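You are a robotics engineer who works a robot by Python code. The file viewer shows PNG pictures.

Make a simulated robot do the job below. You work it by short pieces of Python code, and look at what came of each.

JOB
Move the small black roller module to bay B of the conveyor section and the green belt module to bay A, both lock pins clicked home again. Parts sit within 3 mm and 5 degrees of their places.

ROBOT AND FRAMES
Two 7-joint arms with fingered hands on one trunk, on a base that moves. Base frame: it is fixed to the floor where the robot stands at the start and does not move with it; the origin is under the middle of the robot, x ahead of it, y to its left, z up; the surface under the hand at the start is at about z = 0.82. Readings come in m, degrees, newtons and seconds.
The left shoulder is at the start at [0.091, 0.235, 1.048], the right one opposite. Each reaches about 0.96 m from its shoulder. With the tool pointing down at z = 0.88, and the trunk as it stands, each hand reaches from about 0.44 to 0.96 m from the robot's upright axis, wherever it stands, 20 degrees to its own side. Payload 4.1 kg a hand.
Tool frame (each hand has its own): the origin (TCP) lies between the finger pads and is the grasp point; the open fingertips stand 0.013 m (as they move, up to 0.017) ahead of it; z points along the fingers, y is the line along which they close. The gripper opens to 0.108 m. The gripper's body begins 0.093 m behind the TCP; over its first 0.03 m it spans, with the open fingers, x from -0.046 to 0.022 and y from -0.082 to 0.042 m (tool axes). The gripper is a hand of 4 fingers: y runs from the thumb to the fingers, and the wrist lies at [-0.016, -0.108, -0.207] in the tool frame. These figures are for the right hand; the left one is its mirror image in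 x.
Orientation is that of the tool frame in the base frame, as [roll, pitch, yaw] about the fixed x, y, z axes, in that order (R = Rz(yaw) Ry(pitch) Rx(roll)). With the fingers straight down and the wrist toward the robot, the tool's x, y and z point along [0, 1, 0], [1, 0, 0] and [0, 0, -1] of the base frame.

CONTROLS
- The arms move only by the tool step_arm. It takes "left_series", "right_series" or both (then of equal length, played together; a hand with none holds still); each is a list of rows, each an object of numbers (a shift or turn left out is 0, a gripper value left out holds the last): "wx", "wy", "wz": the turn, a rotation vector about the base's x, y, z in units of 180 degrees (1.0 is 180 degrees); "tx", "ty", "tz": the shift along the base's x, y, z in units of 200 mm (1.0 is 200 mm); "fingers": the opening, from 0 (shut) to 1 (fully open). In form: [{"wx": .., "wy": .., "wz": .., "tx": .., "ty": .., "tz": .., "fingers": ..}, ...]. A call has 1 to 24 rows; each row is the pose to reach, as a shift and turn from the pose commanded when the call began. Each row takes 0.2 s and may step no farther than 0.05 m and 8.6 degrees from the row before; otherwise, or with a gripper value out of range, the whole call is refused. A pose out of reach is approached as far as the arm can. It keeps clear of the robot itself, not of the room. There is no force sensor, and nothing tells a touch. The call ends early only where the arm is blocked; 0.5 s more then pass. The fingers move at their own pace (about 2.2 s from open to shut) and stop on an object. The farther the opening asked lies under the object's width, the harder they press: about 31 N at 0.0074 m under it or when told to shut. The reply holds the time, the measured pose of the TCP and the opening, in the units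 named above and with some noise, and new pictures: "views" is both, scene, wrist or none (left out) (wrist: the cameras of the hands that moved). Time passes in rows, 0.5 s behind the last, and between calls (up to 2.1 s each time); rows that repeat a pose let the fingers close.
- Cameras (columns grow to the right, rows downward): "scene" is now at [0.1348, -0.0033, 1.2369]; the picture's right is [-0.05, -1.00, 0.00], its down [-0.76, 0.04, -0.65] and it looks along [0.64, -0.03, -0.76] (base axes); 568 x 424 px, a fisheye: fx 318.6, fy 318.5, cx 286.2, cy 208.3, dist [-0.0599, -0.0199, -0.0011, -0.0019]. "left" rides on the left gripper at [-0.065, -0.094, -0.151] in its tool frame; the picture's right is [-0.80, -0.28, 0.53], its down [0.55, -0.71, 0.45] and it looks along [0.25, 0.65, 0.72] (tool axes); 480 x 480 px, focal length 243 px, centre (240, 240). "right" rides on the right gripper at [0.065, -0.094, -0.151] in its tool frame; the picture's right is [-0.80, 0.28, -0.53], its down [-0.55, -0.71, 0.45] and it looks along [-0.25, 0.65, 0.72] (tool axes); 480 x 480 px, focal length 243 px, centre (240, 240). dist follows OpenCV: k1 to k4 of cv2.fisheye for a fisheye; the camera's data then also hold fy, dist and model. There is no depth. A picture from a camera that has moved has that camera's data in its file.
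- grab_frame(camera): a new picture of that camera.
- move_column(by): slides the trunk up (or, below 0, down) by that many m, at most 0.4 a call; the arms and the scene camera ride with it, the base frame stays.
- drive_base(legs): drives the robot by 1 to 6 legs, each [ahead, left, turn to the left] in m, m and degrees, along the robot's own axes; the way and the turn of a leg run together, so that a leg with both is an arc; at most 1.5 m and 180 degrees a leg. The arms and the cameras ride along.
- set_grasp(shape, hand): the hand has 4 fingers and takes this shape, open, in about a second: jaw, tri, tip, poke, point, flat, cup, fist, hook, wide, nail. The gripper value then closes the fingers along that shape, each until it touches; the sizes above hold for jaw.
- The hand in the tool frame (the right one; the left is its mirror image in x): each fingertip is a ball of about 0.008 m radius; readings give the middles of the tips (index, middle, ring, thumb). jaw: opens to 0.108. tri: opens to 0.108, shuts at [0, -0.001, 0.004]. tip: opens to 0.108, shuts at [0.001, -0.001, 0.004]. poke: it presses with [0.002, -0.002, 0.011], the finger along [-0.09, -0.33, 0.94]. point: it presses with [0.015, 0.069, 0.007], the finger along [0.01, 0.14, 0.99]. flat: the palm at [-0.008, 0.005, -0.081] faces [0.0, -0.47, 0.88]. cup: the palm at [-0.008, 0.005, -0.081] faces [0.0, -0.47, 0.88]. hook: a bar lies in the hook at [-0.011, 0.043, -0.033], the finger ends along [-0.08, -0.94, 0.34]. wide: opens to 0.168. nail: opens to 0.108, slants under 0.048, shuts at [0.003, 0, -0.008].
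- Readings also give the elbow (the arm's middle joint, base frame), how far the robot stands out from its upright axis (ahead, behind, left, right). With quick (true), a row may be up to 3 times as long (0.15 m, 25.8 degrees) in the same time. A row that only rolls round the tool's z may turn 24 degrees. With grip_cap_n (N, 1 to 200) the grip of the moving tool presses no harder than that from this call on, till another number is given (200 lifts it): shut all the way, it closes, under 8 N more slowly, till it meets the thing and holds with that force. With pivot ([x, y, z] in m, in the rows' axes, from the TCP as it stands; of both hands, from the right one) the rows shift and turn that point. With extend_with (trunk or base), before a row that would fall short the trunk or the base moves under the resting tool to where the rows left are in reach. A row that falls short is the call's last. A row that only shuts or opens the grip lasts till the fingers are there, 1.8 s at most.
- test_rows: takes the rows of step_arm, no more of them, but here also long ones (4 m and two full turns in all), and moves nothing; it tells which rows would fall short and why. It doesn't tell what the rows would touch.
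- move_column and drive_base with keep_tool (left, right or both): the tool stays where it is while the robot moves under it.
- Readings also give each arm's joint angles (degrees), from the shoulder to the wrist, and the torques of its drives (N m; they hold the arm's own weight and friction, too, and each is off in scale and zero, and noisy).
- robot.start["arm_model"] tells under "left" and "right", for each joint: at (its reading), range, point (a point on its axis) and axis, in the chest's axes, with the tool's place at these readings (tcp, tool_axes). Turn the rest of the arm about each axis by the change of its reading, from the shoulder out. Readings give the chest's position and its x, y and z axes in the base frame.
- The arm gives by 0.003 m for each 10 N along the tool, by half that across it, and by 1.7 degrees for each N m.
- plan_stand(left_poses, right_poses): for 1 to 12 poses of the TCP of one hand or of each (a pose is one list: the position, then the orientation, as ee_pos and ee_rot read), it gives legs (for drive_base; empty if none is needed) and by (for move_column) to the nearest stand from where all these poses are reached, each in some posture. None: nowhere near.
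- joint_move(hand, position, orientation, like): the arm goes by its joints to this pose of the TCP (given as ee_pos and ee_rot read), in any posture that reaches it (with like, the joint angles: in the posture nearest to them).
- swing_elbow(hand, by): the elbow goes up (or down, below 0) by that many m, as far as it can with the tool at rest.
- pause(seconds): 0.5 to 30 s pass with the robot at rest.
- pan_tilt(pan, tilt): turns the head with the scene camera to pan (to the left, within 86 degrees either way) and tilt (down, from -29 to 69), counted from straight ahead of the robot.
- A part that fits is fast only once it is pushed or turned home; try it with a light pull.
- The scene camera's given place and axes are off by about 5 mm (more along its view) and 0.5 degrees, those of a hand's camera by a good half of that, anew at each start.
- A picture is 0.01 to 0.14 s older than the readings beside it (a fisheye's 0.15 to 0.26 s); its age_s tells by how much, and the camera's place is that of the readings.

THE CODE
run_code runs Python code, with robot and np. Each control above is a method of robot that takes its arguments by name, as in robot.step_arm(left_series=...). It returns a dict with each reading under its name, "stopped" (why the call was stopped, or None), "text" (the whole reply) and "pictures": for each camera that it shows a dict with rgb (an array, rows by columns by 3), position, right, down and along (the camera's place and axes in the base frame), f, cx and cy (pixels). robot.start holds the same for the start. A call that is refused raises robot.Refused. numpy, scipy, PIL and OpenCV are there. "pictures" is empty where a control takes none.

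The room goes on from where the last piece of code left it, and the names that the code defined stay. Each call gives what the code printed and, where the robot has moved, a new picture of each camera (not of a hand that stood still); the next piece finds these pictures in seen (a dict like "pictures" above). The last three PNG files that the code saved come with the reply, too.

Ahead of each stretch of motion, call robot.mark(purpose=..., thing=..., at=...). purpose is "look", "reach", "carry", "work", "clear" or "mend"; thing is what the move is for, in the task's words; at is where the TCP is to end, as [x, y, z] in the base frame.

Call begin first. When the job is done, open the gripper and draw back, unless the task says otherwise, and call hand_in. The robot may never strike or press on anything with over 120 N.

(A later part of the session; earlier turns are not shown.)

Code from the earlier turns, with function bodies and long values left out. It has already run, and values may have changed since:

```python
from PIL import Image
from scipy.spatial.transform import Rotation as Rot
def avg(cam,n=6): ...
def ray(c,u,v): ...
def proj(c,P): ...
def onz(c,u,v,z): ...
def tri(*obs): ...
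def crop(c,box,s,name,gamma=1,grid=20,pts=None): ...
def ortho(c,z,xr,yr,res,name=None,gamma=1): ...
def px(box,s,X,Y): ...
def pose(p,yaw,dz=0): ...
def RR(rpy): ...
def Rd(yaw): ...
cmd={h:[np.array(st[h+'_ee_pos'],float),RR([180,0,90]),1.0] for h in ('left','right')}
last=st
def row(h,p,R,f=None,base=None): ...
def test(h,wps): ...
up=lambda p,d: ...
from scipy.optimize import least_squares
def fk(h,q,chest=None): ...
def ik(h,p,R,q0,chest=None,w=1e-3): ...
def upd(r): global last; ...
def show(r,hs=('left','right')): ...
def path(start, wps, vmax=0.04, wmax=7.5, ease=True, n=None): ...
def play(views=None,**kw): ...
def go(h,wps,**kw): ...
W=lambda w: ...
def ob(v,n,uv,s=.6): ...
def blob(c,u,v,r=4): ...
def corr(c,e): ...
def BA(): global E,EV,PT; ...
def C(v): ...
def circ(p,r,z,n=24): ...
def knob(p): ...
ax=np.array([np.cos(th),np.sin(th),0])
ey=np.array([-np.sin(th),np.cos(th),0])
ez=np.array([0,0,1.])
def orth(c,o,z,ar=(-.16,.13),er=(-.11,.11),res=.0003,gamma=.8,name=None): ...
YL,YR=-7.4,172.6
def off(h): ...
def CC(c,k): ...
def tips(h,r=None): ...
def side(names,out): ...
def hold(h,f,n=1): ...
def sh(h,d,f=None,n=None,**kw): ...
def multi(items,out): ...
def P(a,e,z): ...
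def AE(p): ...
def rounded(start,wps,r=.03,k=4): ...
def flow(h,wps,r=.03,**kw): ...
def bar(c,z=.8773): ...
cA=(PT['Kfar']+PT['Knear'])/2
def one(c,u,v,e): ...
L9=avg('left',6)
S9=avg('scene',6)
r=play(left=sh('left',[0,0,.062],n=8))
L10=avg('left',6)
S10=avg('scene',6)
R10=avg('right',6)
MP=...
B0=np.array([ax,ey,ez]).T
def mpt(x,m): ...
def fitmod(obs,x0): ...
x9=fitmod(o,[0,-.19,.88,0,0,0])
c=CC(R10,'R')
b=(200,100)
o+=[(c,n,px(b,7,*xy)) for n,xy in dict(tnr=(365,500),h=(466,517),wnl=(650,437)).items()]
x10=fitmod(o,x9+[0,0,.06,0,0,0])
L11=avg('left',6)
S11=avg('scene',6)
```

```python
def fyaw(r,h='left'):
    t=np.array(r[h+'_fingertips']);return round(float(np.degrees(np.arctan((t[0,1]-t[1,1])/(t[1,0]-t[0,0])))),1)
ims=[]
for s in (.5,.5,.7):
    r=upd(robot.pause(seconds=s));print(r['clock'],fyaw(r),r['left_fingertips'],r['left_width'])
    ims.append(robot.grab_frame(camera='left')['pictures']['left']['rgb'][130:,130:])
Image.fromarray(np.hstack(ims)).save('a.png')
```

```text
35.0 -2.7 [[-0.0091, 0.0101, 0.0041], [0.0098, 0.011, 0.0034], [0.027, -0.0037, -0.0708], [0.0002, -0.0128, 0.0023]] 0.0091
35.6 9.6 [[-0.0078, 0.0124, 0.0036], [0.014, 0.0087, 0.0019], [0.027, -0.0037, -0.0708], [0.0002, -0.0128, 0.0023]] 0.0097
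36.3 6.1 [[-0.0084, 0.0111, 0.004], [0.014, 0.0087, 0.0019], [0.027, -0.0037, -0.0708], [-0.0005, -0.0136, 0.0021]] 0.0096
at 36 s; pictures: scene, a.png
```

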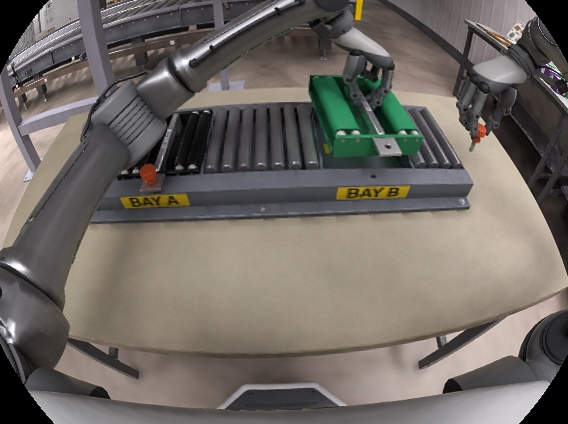

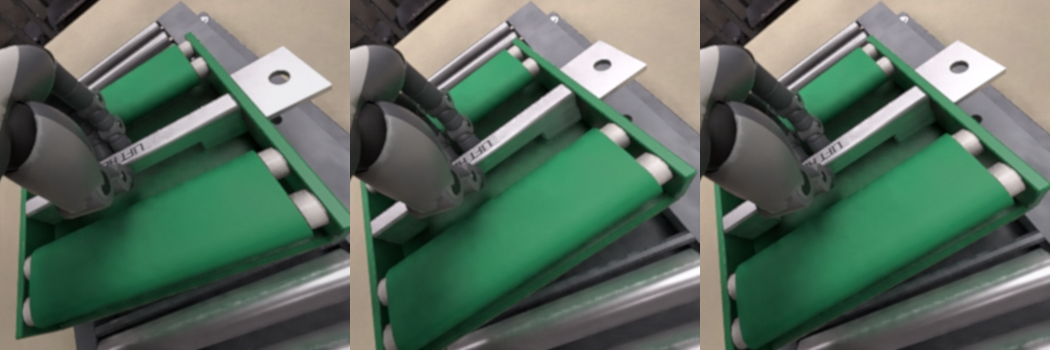

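```python
c=CC(S10,'S');b=(295,60)
o=[(c,n,px(b,9,*xy)) for n,xy in dict(tnl=(716,803),tnr=(938,806),h=(808,747),wnl=(328,662),wnr=(1152,680),wfl=(155,146),unl=(305,850),unr=(1095,852)).items()]
xx=fitmod(o,x10)
robot.mark(purpose='carry',thing='green belt module, to the free rollers between the bays',at=P(0,0,.925).tolist())
t=flow('left',[(P(-.001,-.02,.946),Rd(YL),0.),(P(-.001,0,.933),Rd(YL),0.)],r=.02,n=10)
r=play(left=t);print(fyaw(r),AE(r['left_ee_pos']))
r=play(left=hold('left',W(.0055)));print(fyaw(r),r['left_width'],r['clock'])
ims=[]
for s in (.5,.6):
    r=upd(robot.pause(seconds=s));print(r['clock'],fyaw(r),r['left_fingertips'],r['left_width'],AE(r['left_ee_pos']))
    ims.append(robot.grab_frame(camera='left')['pictures']['left']['rgb'][130:,130:])
Image.fromarray(np.hstack(ims)).save('a.png')
```

```text
pose a,e,z,roll,pitch,yaw [-0.0049 -0.1878  0.9506  0.9279 -0.3377  1.7941] 
 res [('tnl', [0.6, -0.0]), ('tnr', [-0.1, -0.1]), ('h', [-0.6, -0.4]), ('wnl', [0.2, 0.0]), ('wnr', [0.2, -0.2]), ('wfl', [0.3, -0.2]), ('unl', [-0.3, 0.8]), ('unr', [-0.3, 0.2])]
0.5 [-0.0002 -0.      0.9349]
-1.2 0.0104 39.5
40.0 -1.2 [[-0.0091, 0.01, 0.0036], [0.0094, 0.0104, 0.0019], [0.027, -0.0037, -0.0708], [-0.0003, -0.0142, 0.0012]] 0.0114 [-0.0001 -0.      0.9347]
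40.6 0.6 [[-0.0078, 0.0103, 0.0042], [0.0105, 0.0101, 0.0033], [0.027, -0.0037, -0.0708], [0.0004, -0.015, 0.003]] 0.0086 [-0.0001  0.0001  0.9348]
at 41 s; pictures: scene, left, a.png
```

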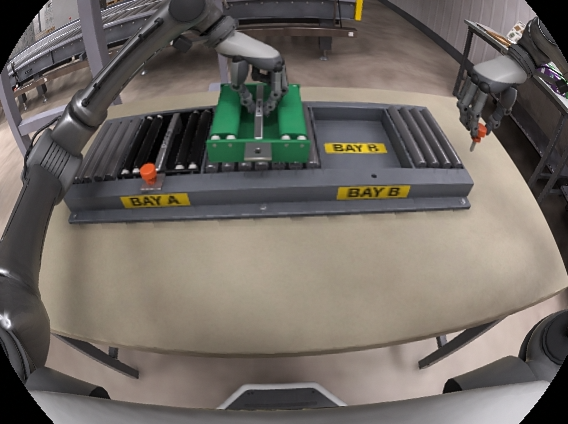

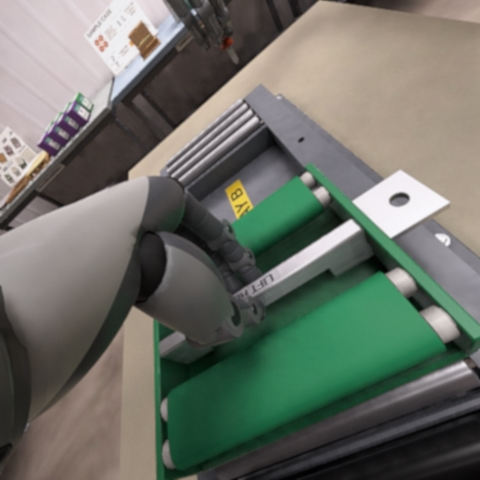

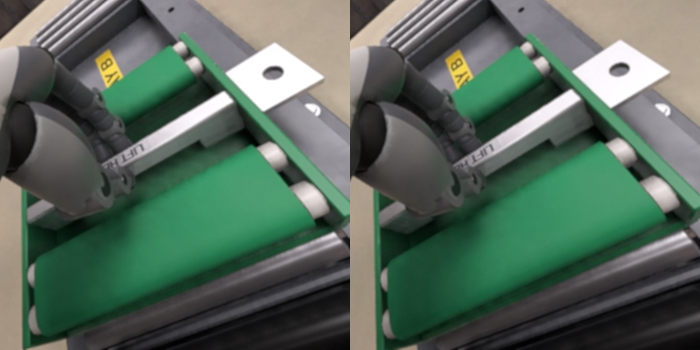

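```python
show(last,['left'])
L12=avg('left',6);S12=avg('scene',6);R12=avg('right',6)
multi([(S12,(190,70,430,190),6)],'a.png')
multi([(R12,(200,100,350,290),6)],'b.png')
multi([(L12,(150,70,480,370),4)],'c.png')
```

```text
stopped: None t 40.6
left [0.4931, 0.0175, 0.9348] [-180.0, 0.1, -7.3] w 0.0086 
   q [70.5, 35.5, -35.9, 100.4, 93.2, -86.8, -15.8] 
   tq [28.13, 6.03, 13.77, 2.38, -0.65, 1.66, 0.17] 
   tips [[-0.0078, 0.0103, 0.0042], [0.0105, 0.0101, 0.0033], [0.027, -0.0037, -0.0708], [0.0004, -0.015, 0.003]]
at 41 s; pictures: a.png, b.png, c.png
```

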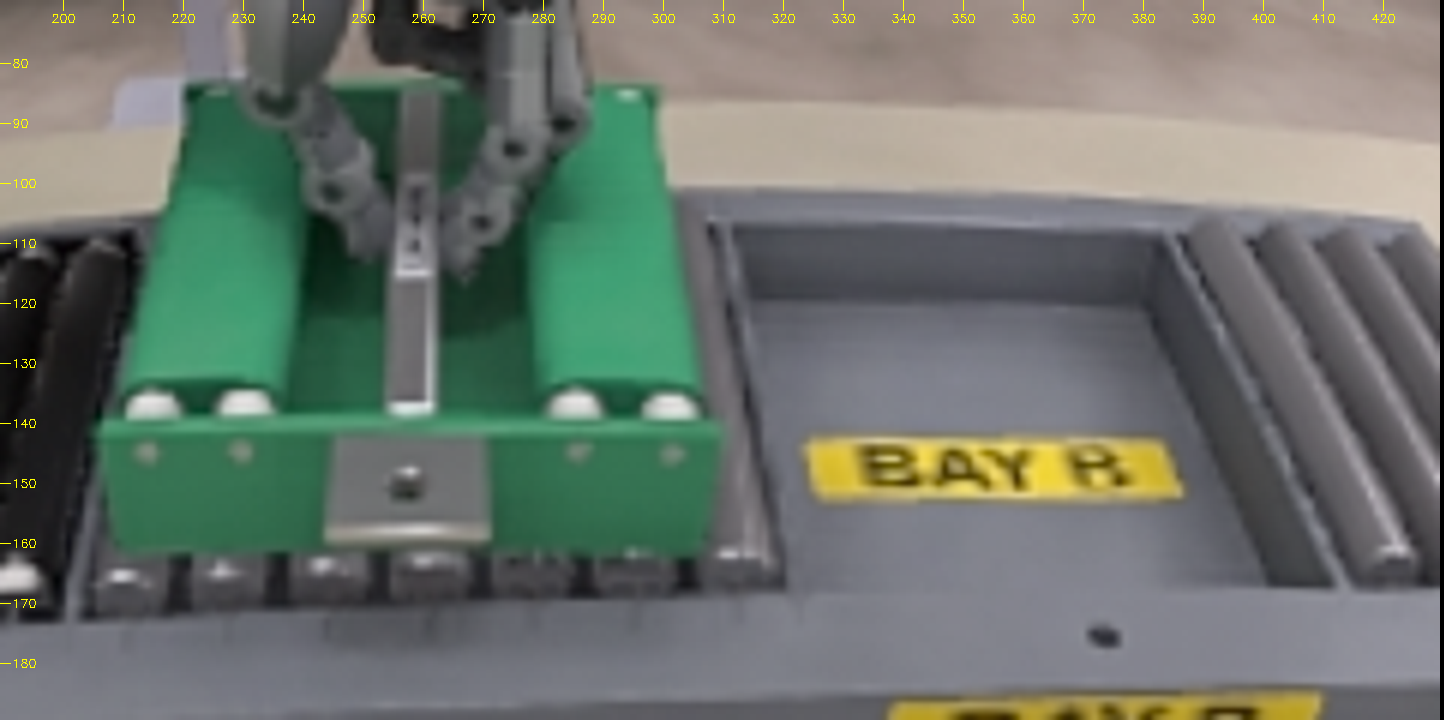

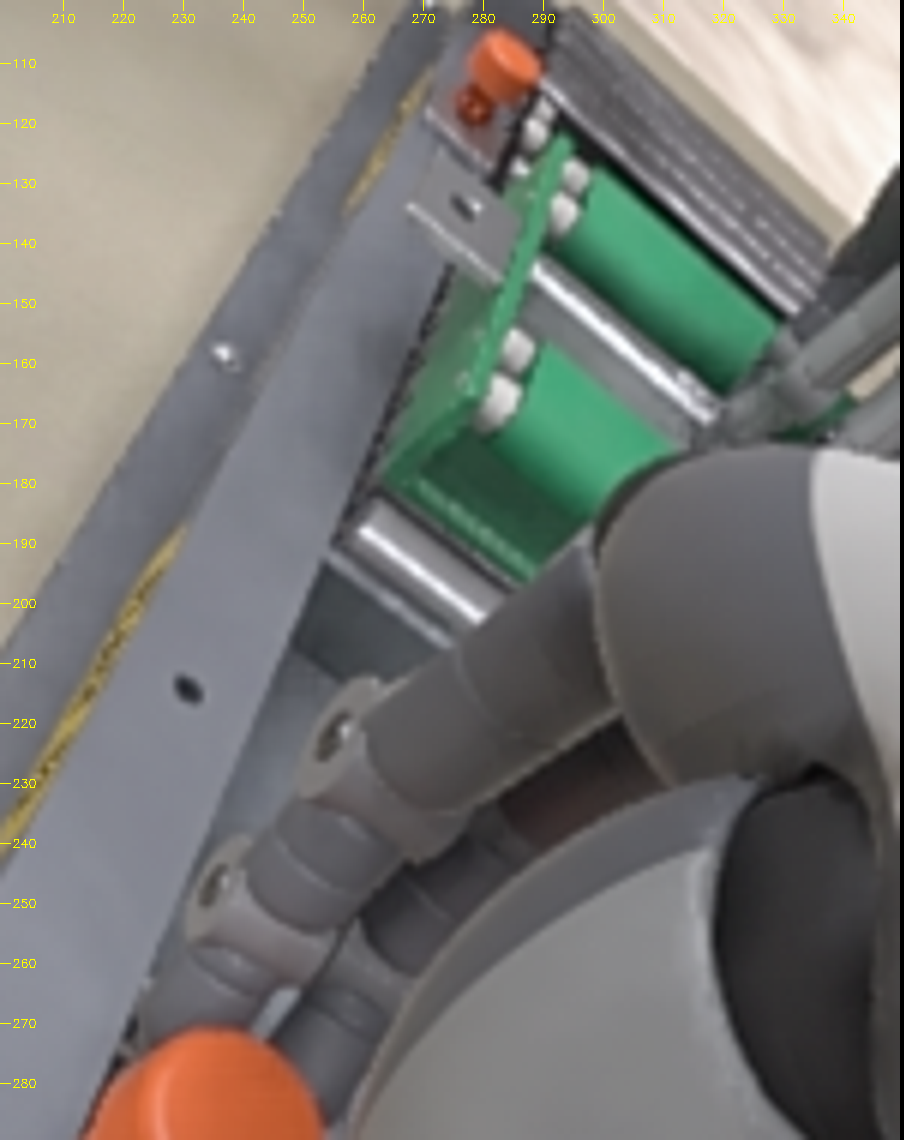

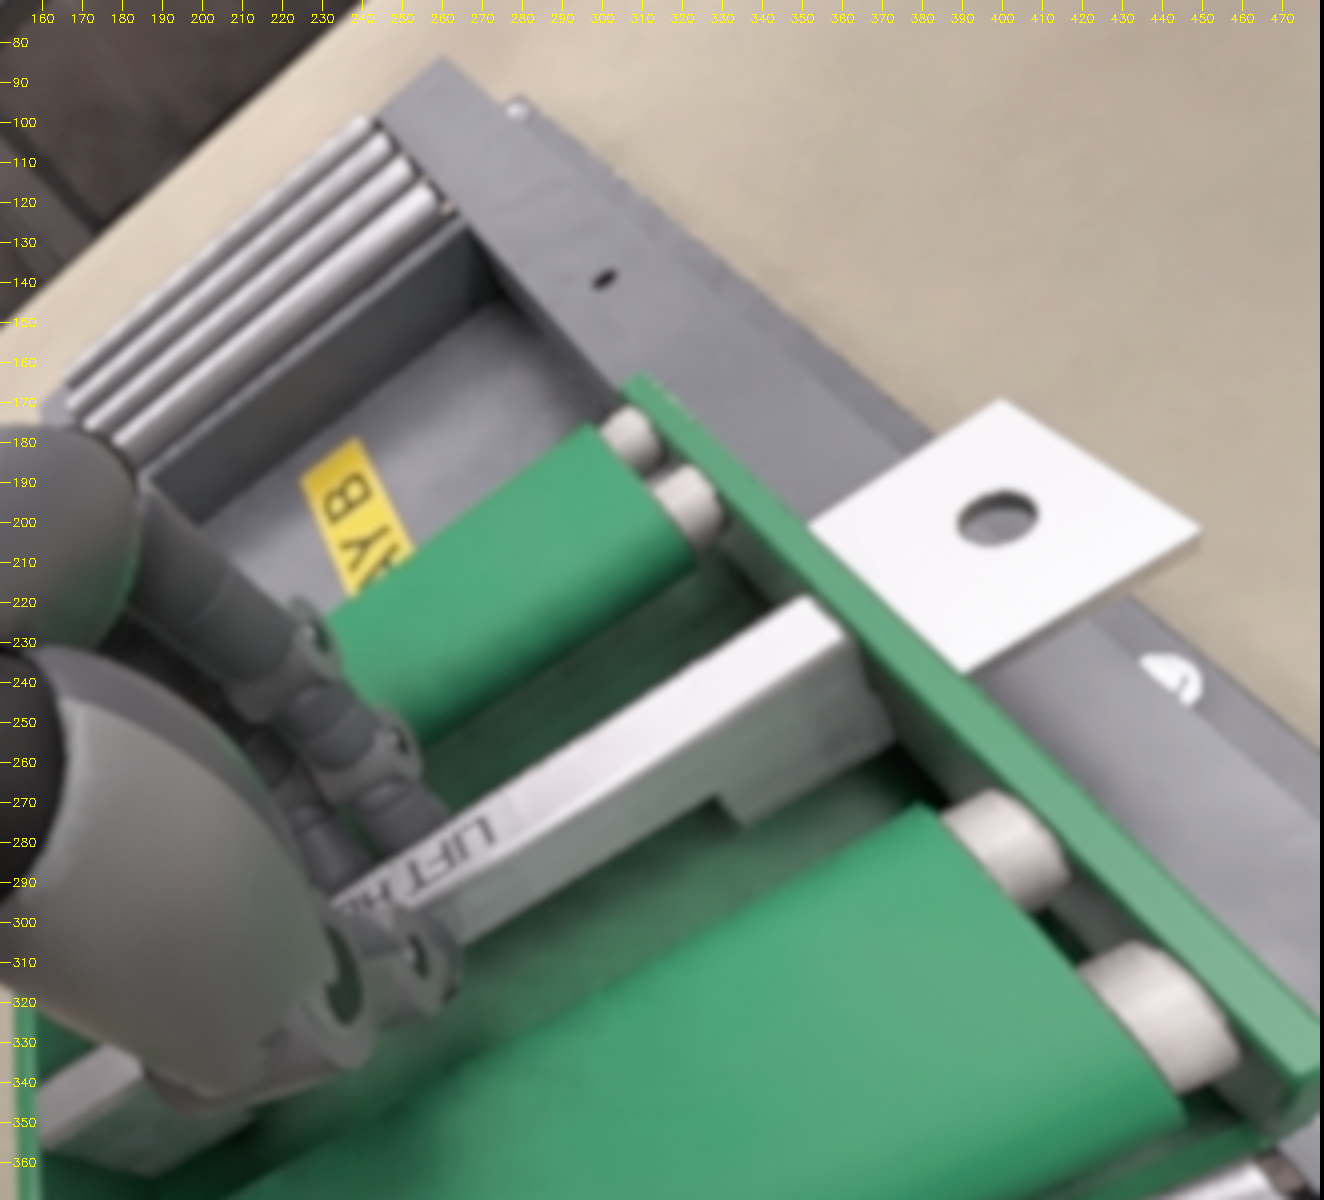

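```python
r=play(left=sh('left',[0,0,-.014],n=5));show(r,['left']);print(off('left'),AE(r['left_ee_pos']))
```

```text
stopped: None t 42.1
left [0.4925, 0.0174, 0.9275] [179.9, -0.2, -7.3] w 0.0086 
   q [69.8, 35.4, -36.2, 100.5, 92.6, -86.3, -16.2] 
   tq [18.87, 3.66, 5.28, 1.28, 0.14, -0.14, -0.06] 
   tips [[-0.0089, 0.009, 0.0045], [0.0087, 0.0093, 0.0031], [0.027, -0.0037, -0.0708], [0.0005, -0.0164, 0.0032]]
[-0.0003  0.0001 -0.0085] [-0.0007 -0.0001  0.9275]
at 42 s; pictures: scene, left
```

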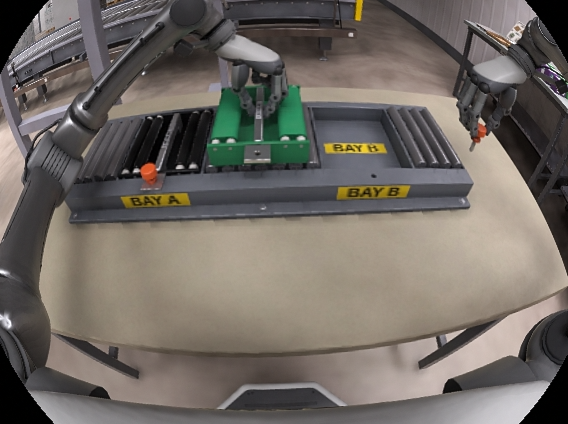

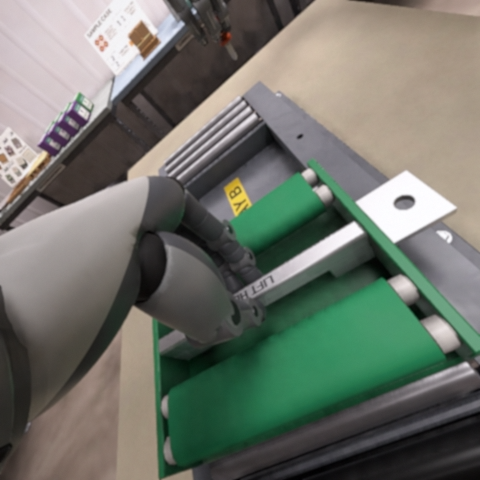

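```python
robot.mark(purpose='clear',thing='green belt module',at=P(0,0,.975).tolist())
p=up(cmd['left'][0],.005)
r=play(left=[(p,Rd(YL),cmd['left'][2]),(p,Rd(YL),W(.025)),(p,Rd(YL),W(.025))]);show(r,['left'])
L13=avg('left',5);S13=avg('scene',5)
kA=PT['kA'].copy();print(AE(kA))
if min(abs(np.array(r['left_fingertips'])[[0,1,3],1]))>.017:
    robot.mark(purpose='reach',thing='lock pin of bay A',at=P(-.122,.1895,.904).tolist())
    t=flow('left',[(up(p,.06),Rd(YL),W(.027)),(P(-.122,.1895,.975),Rd(YL),W(.05)),(P(-.122,.1895,.935),Rd(YL),W(.05))],r=.03,n=13)
    r=play(left=t);show(r,['left']);print(off('left'),AE(r['left_ee_pos']))
    L14=avg('left',6);S14=avg('scene',6);R14=avg('right',6)
    multi([(L14,(220,240,340,370),6,proj(CC(L14,'L'),np.r_[knob(kA)[::2],[PT[n] for n in ('tAnl','tAnr','tAfl')]])),(S14,(120,140,180,200),12,proj(CC(S14,'S'),np.r_[knob(kA)[:24:2],[PT[n] for n in ('tAnl','tAnr')]]))],'a.png')
    multi([(S13,(195,70,325,190),5),(S14,(195,70,325,190),5)],'b.png')
```

```text
stopped: None t 44.2
left [0.4921, 0.0168, 0.9289] [179.7, -0.1, -7.3] w 0.0251 
   q [69.8, 35.4, -36.1, 100.5, 92.6, -86.3, -16.4] 
   tq [21.16, 2.95, 7.48, 1.88, -0.08, 1.14, -0.02] 
   tips [[-0.0099, 0.0193, 0.0031], [0.0091, 0.0205, 0.0038], [0.0266, -0.0082, -0.0598], [0.0012, -0.0193, 0.0025]]
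[-0.1212  0.1895  0.9044]
stopped: None t 47.4
left [0.3942, 0.2222, 0.9373] [-179.8, 0.2, -7.2] w 0.0483 
   q [49.9, 61.5, -15.6, 125.8, 110.9, -89.6, -17.3] 
   tq [16.03, 8.36, 8.65, -0.57, -0.36, 0.6, 0.02] 
   tips [[-0.0096, 0.0323, 0.0036], [0.0089, 0.0323, 0.0042], [0.0266, -0.0082, -0.0598], [0.0033, -0.033, 0.0029]]
[ 0.0024 -0.0012 -0.0023] [-0.1245  0.1903  0.9373]
at 47 s; pictures: scene, left, a.png, b.png
```

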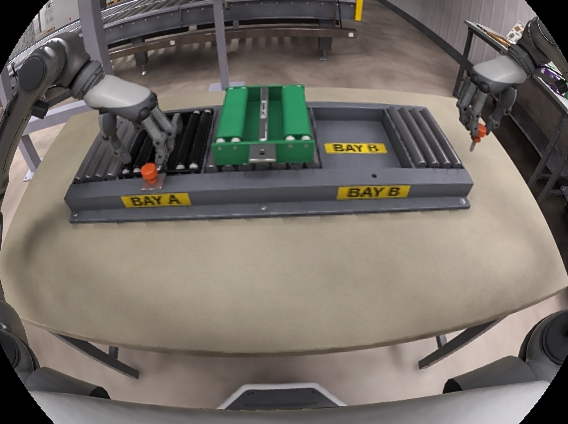

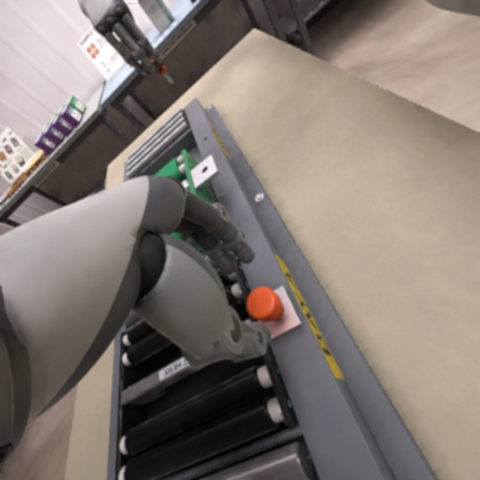

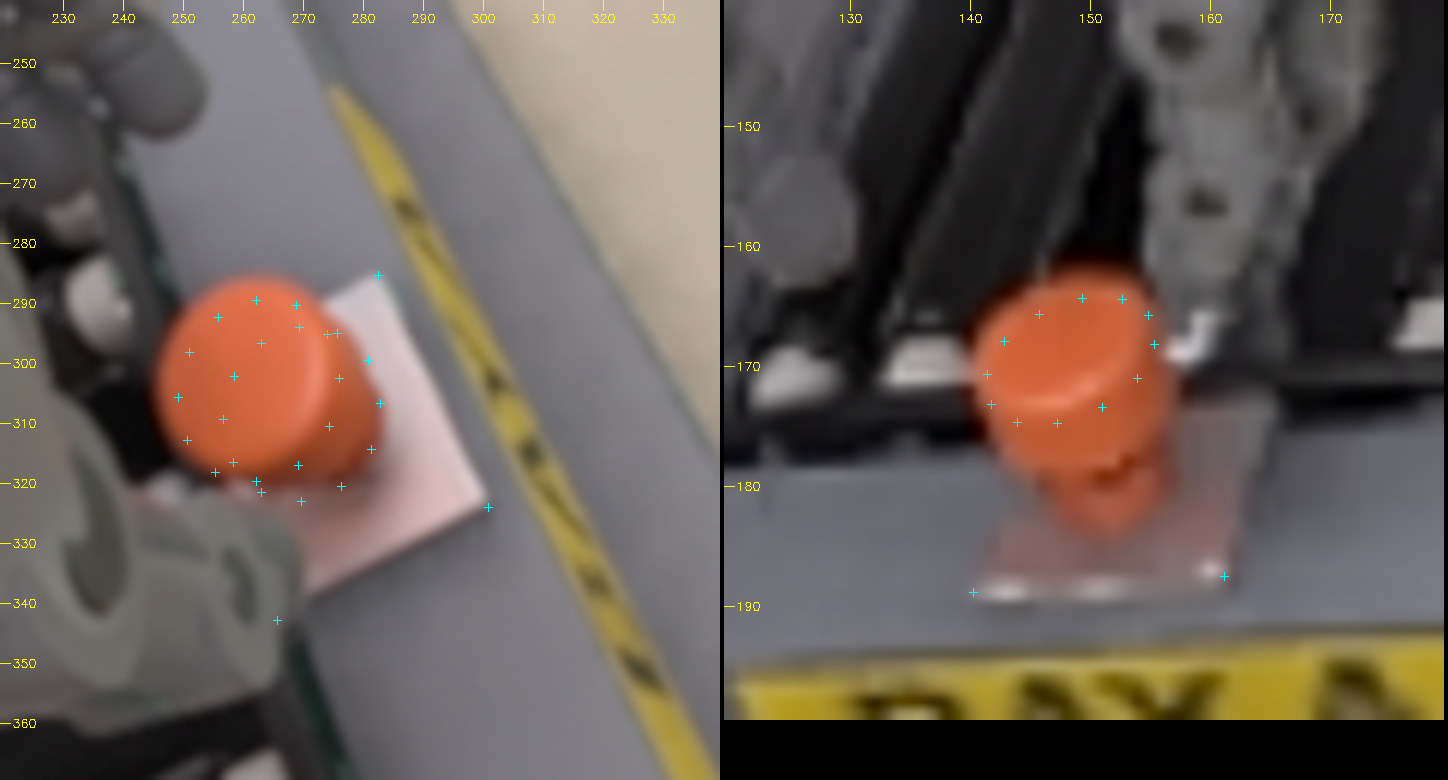

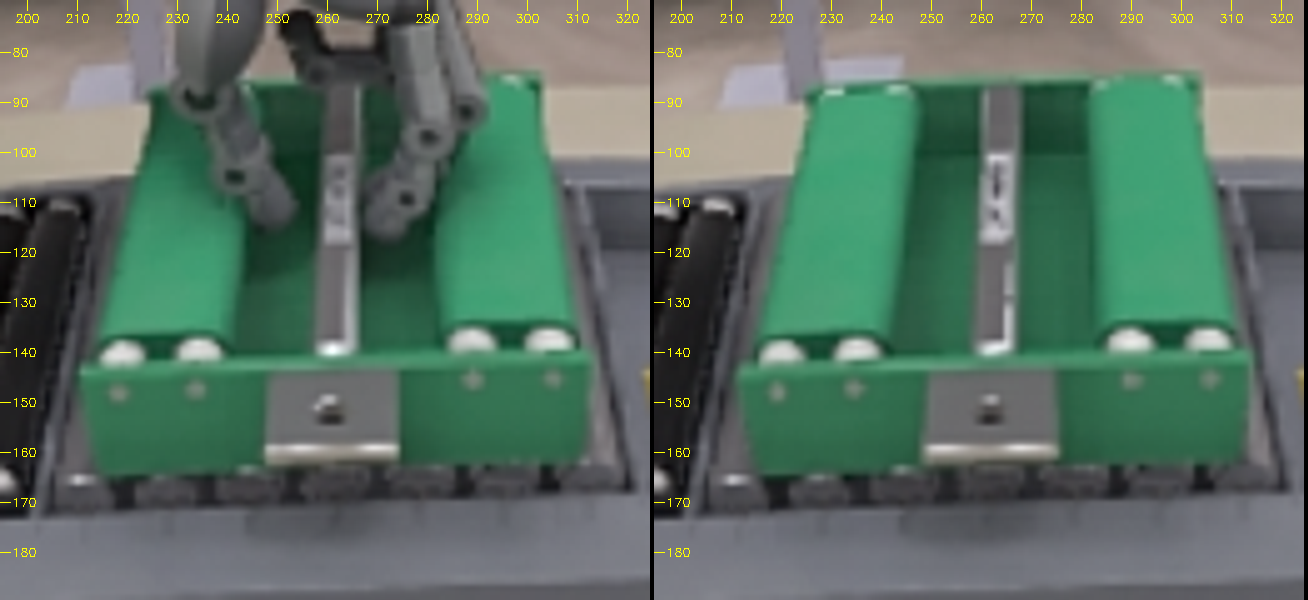

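```python
pa,res=tri((CC(L14,'L'),*px((220,240),6,240,372)),(CC(S14,'S'),*px((120,140),12,1065-724,337)));print(AE(pa),res)
multi([(L14,(175,140,235,200),10),(S14,(235,130,295,190),10)],'a.png')
multi([(R14,(245,105,305,195),8)],'b.png')
```

```text
[-0.1216  0.1886  0.9092] [array([0.2, 0. ]), array([ 0. , -0.1])]
at 47 s; pictures: a.png, b.png
```

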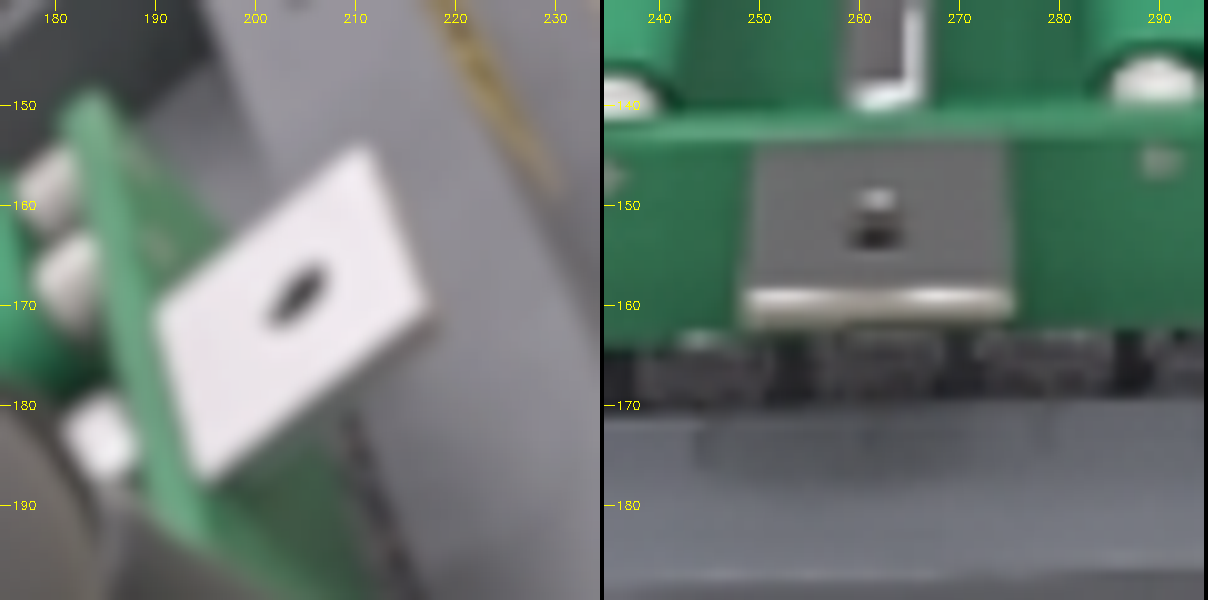

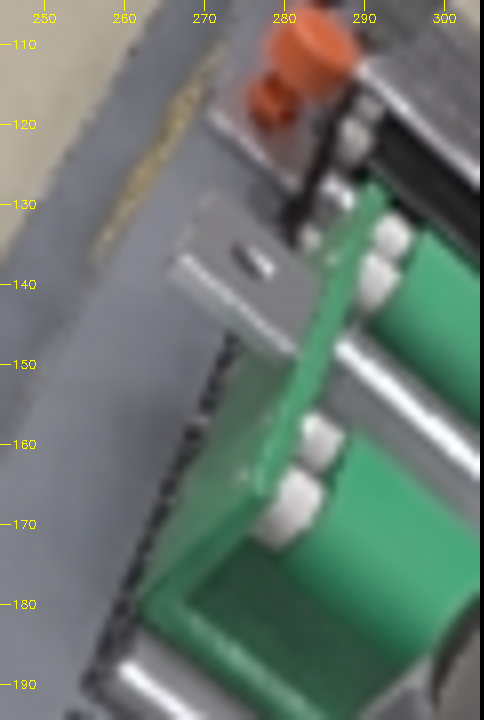

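```python
hG,res=tri((CC(L14,'L'),*px((175,140),10,298,296)),(CC(S14,'S'),*px((235,130),10,877-604,221)),(CC(R14,'R'),*px((245,105),8,254,260)));print(AE(hG),res)
g=P(-.1215,.1885,.900)
r=play(left=go('left',[(g,Rd(YL),W(.045))],n=5));print(AE(r['left_ee_pos']))
d=AE(r['left_ee_pos'])-[-.1226,.1887,.902]
if np.abs(d[:2]).max()<.002:
    r=play(left=hold('left',W(.018),2));show(r,['left']);print(AE(r['left_ee_pos']))
    robot.mark(purpose='carry',thing='lock pin of bay A, to hang in the green tab',at=up(hG,.025).tolist())
    hov=up(hG,.062)-.001*ax
    t=flow('left',[(up(g,.095),Rd(YL),W(.018)),(up(hov,.004),Rd(YL),W(.018)),(hov,Rd(YL),W(.018))],r=.035,n=14)
    r=play(left=t);show(r,['left']);print(off('left'),AE(r['left_ee_pos']))
    L15=avg('left',6);S15=avg('scene',6);R15=avg('right',6)
    multi([(L15,(220,250,320,350),7),(S15,(230,100,295,170),10)],'a.png')
    multi([(R15,(255,95,315,165),10)],'b.png')
```

```text
[-0.1213 -0.0029  0.9276] [array([-0.4,  0.1]), array([-0.1, -0.3]), array([-0.5,  0. ])]
[-0.1221  0.1886  0.9013]
stopped: None t 50.4
left [0.3959, 0.2218, 0.9014] [-179.8, 0.1, -7.2] w 0.0207 
   q [46.0, 60.6, -17.2, 127.0, 107.0, -87.6, -19.3] 
   tq [15.27, 8.54, 8.84, 1.06, 0.03, 1.11, 0.04] 
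   tips [[-0.0097, 0.0177, 0.0043], [0.0103, 0.0168, 0.0032], [0.0274, -0.0076, -0.0669], [0.0001, -0.0187, 0.0018]]
[-0.1228  0.1902  0.9014]
stopped: None t 53.7
left [0.3695, 0.0297, 0.9909] [-179.8, 0.1, -7.2] w 0.0212 
   q [72.7, 41.6, -32.7, 122.1, 99.4, -86.3, 4.2] 
   tq [19.44, 5.15, 9.09, -0.56, -0.72, 0.86, -0.01] 
   tips [[-0.0095, 0.0171, 0.0036], [0.0088, 0.0178, 0.004], [0.027, -0.0044, -0.0709], [0.0013, -0.0183, 0.0024]]
[ 0.002   0.0005 -0.0013] [-0.1242 -0.0037  0.9909]
at 54 s; pictures: scene, left, a.png, b.png
```

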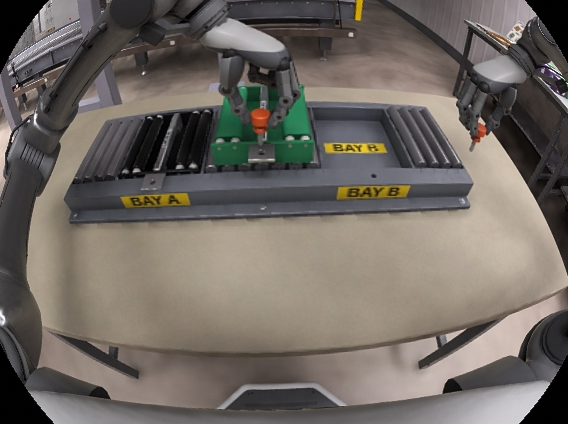

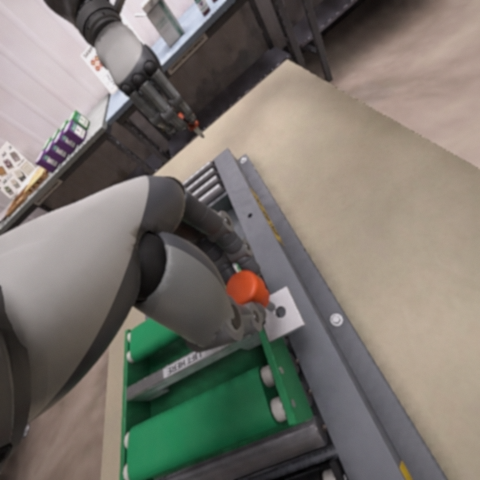

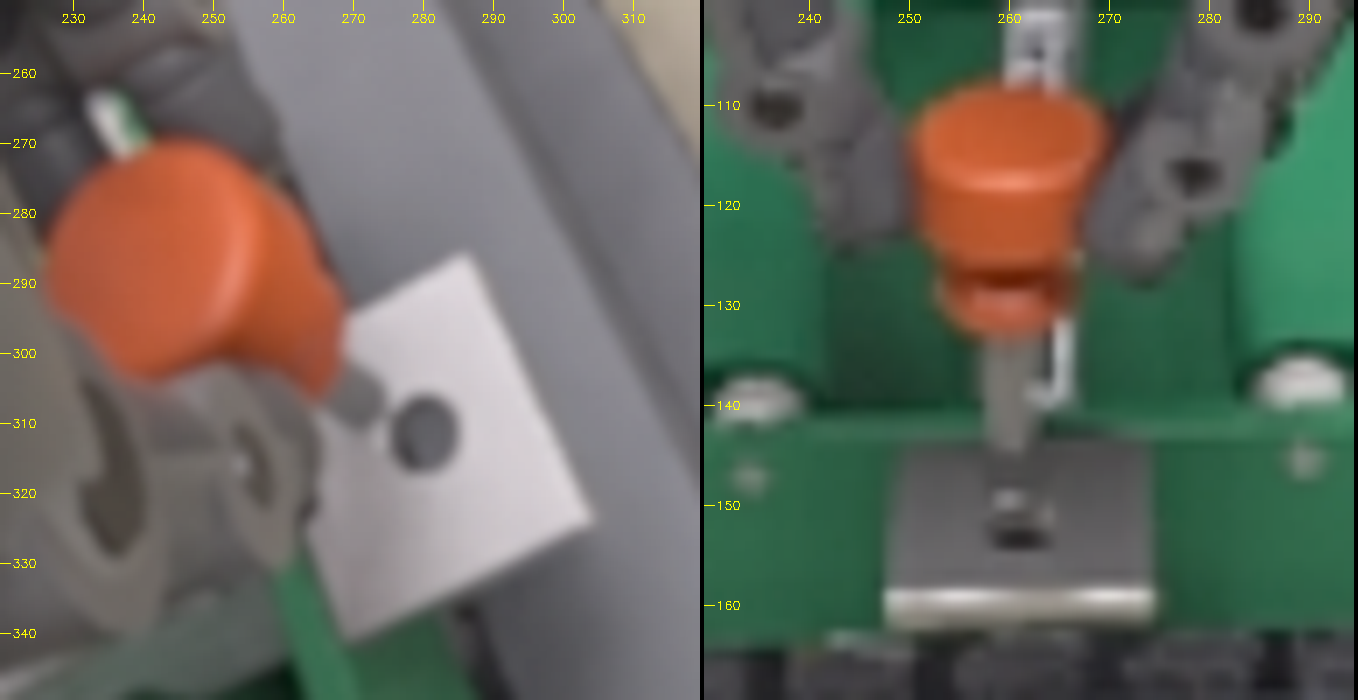

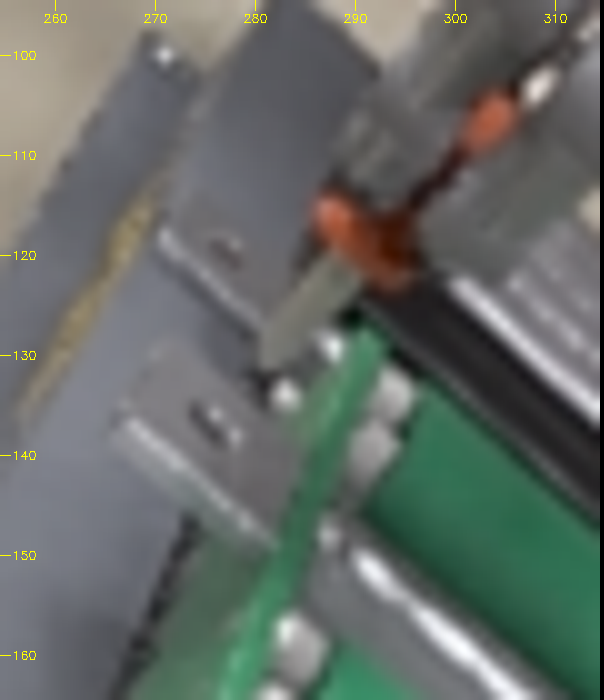

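```python
cl,cs,cr=CC(L15,'L'),CC(S15,'S'),CC(R15,'R')
h_,res=tri((cl,*px((220,250),7,424,433)),(cs,*px((230,100),10,1021-704,522)),(cr,*px((255,95),10,215,422)));print(AE(h_),res)
t_,res=tri((cl,*px((220,250),7,358,403)),(cs,*px((230,100),10,1011-704,432)),(cr,*px((255,95),10,283,338)));print(AE(t_),res)
k_,res=tri((cl,*px((220,250),7,156,256)),(cs,*px((230,100),10,1010-704,137)));print(AE(k_),res)
print(AE(h_)-AE(t_))
```

```text
[-0.1221 -0.0032  0.9281] [array([-0.6,  0.6]), array([ 0.1, -0.2]), array([-0.5, -0.2])]
[-0.1223 -0.0026  0.9473] [array([0.3, 0.4]), array([ 0., -1.]), array([-0.7,  0.2])]
[-0.1249 -0.0048  0.9993] [array([-0.3, -0.2]), array([-0.1,  0.1])]
[ 0.0002 -0.0007 -0.0192]
at 54 s; pictures: none, as the robot has not moved
```

```python
p0=cmd['left'][0].copy()
r=play(left=go('left',[(p0+.0002*ax-.0006*ey-.02*ez,Rd(YL),W(.018)),(p0+.0006*ax+.0003*ey-.040*ez,Rd(YL),W(.018))],n=7));show(r,['left']);print(off('left'),AE(r['left_ee_pos']))
L16=avg('left',4);S16=avg('scene',4);R16=avg('right',4)
multi([(L16,(220,250,320,350),6),(S16,(230,110,295,180),9),(R16,(255,105,305,165),8)],'a.png')
```

```text
stopped: None t 55.6
left [0.3721, 0.0292, 0.9515] [-179.8, 0.1, -7.2] w 0.0217 
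   q [68.4, 41.4, -35.0, 124.4, 95.3, -84.2, 3.1] 
   tq [19.43, 4.77, 9.19, -0.41, -0.78, 0.74, 0.04] 
   tips [[-0.0094, 0.0167, 0.0033], [0.0088, 0.0166, 0.0029], [0.027, -0.0044, -0.0709], [-0.0001, -0.0178, 0.0034]]
[ 0.0001  0.0013 -0.0019] [-0.1216 -0.0039  0.9515]
at 56 s; pictures: scene, left, a.png
```

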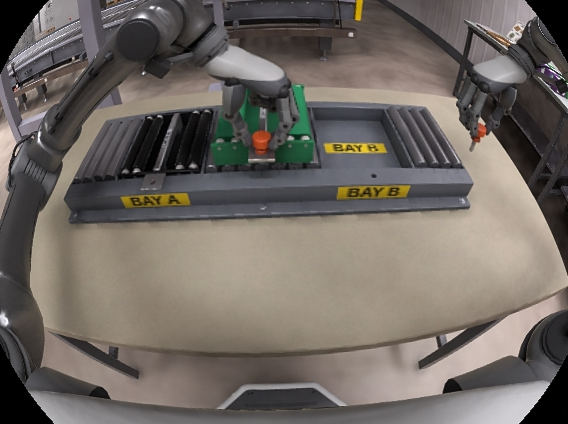

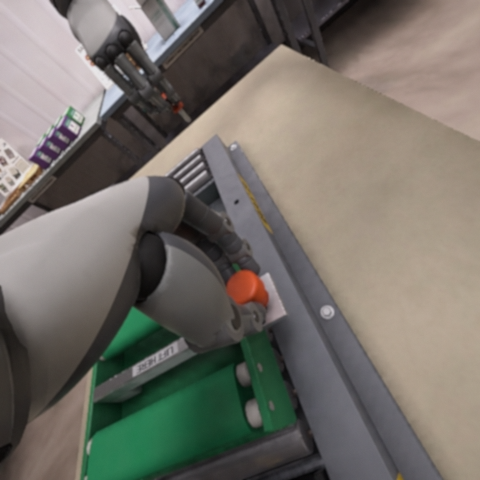

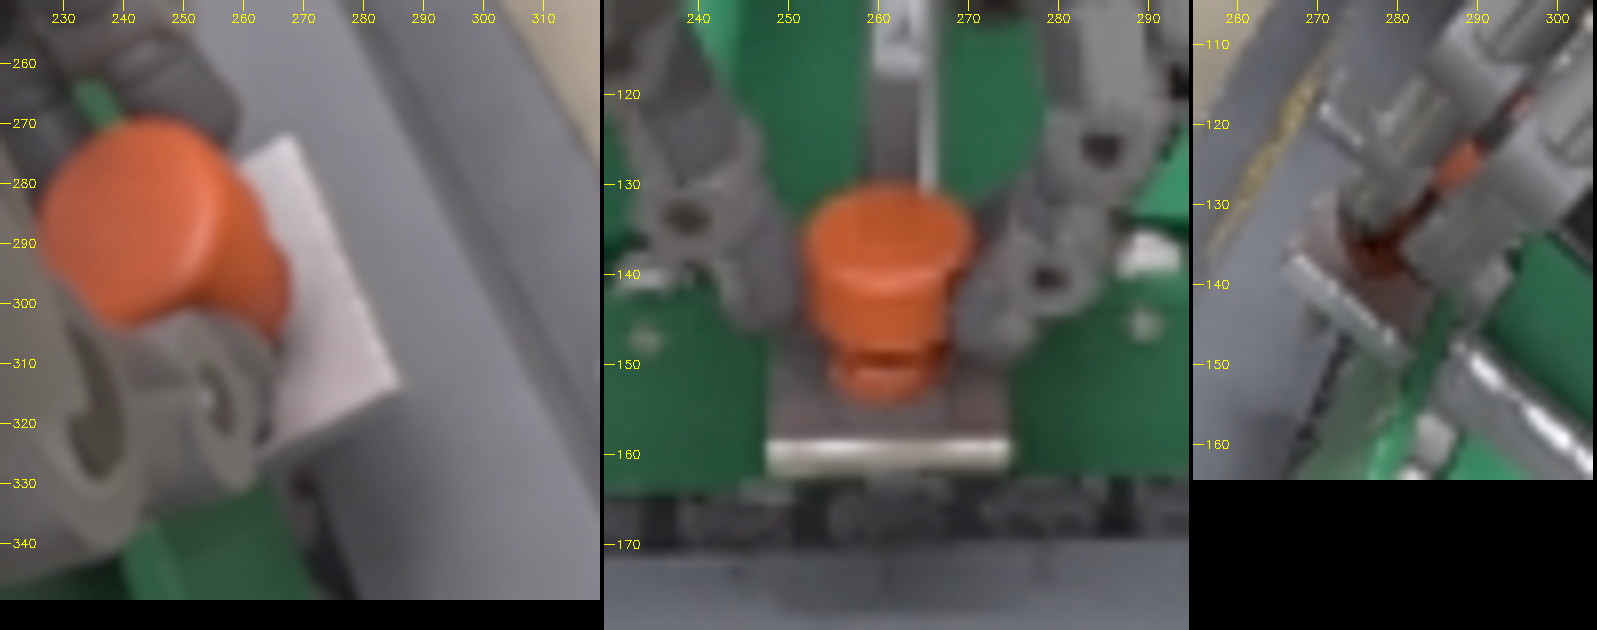

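```python
robot.mark(purpose='clear',thing='lock pin of bay A, hung in the green tab',at=up(cmd['left'][0],.04).tolist())
p=up(cmd['left'][0],-.002)
r=play(left=[(p,Rd(YL),W(.018)),(p,Rd(YL),W(.045)),(p,Rd(YL),W(.045))]);print(r['left_fingertips'])
gK=P(-.0012,.1896,.8698)
robot.mark(purpose='reach',thing='black roller module',at=gK.tolist())
t=flow('left',[(up(p,.05),Rd(YL),W(.045)),(up(gK,.115),Rd(YL),W(.025)),(up(gK,.03),Rd(YL),W(.025))],r=.035,n=13)
r=play(left=t);show(r,['left']);print(off('left'),AE(r['left_ee_pos']),r['left_elbow'])
L17=avg('left',6);S17=avg('scene',6)
multi([(L17,(170,170,470,400),4,proj(CC(L17,'L'),np.r_[bar(cA,.8784),tips('left'),[PT[n] for n in ('tAnl','tAnr','tAfr','tAfl')]]))],'a.png')
multi([(S17,(110,70,330,200),6)],'b.png')
```

```text
[[-0.0106, 0.0303, 0.0042], [0.009, 0.0305, 0.0041], [0.0265, -0.007, -0.06], [0.0028, -0.0304, 0.0033]]
stopped: None t 60.6
left [0.5154, 0.2044, 0.9004] [-179.8, 0.2, -7.2] w 0.0273 
   q [57.4, 52.8, -26.4, 102.4, 102.9, -91.0, -32.3] 
   tq [20.79, 8.89, 9.54, 2.33, -0.24, 0.61, 0.03] 
   tips [[-0.0092, 0.0204, 0.004], [0.0093, 0.0192, 0.0038], [0.0274, -0.0076, -0.0599], [0.0008, -0.0209, 0.0029]]
[ 0.001   0.0012 -0.0006] [-0.002   0.1883  0.9004] [0.3085, 0.5157, 0.9621]
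at 61 s; pictures: scene, left, a.png, b.png
```

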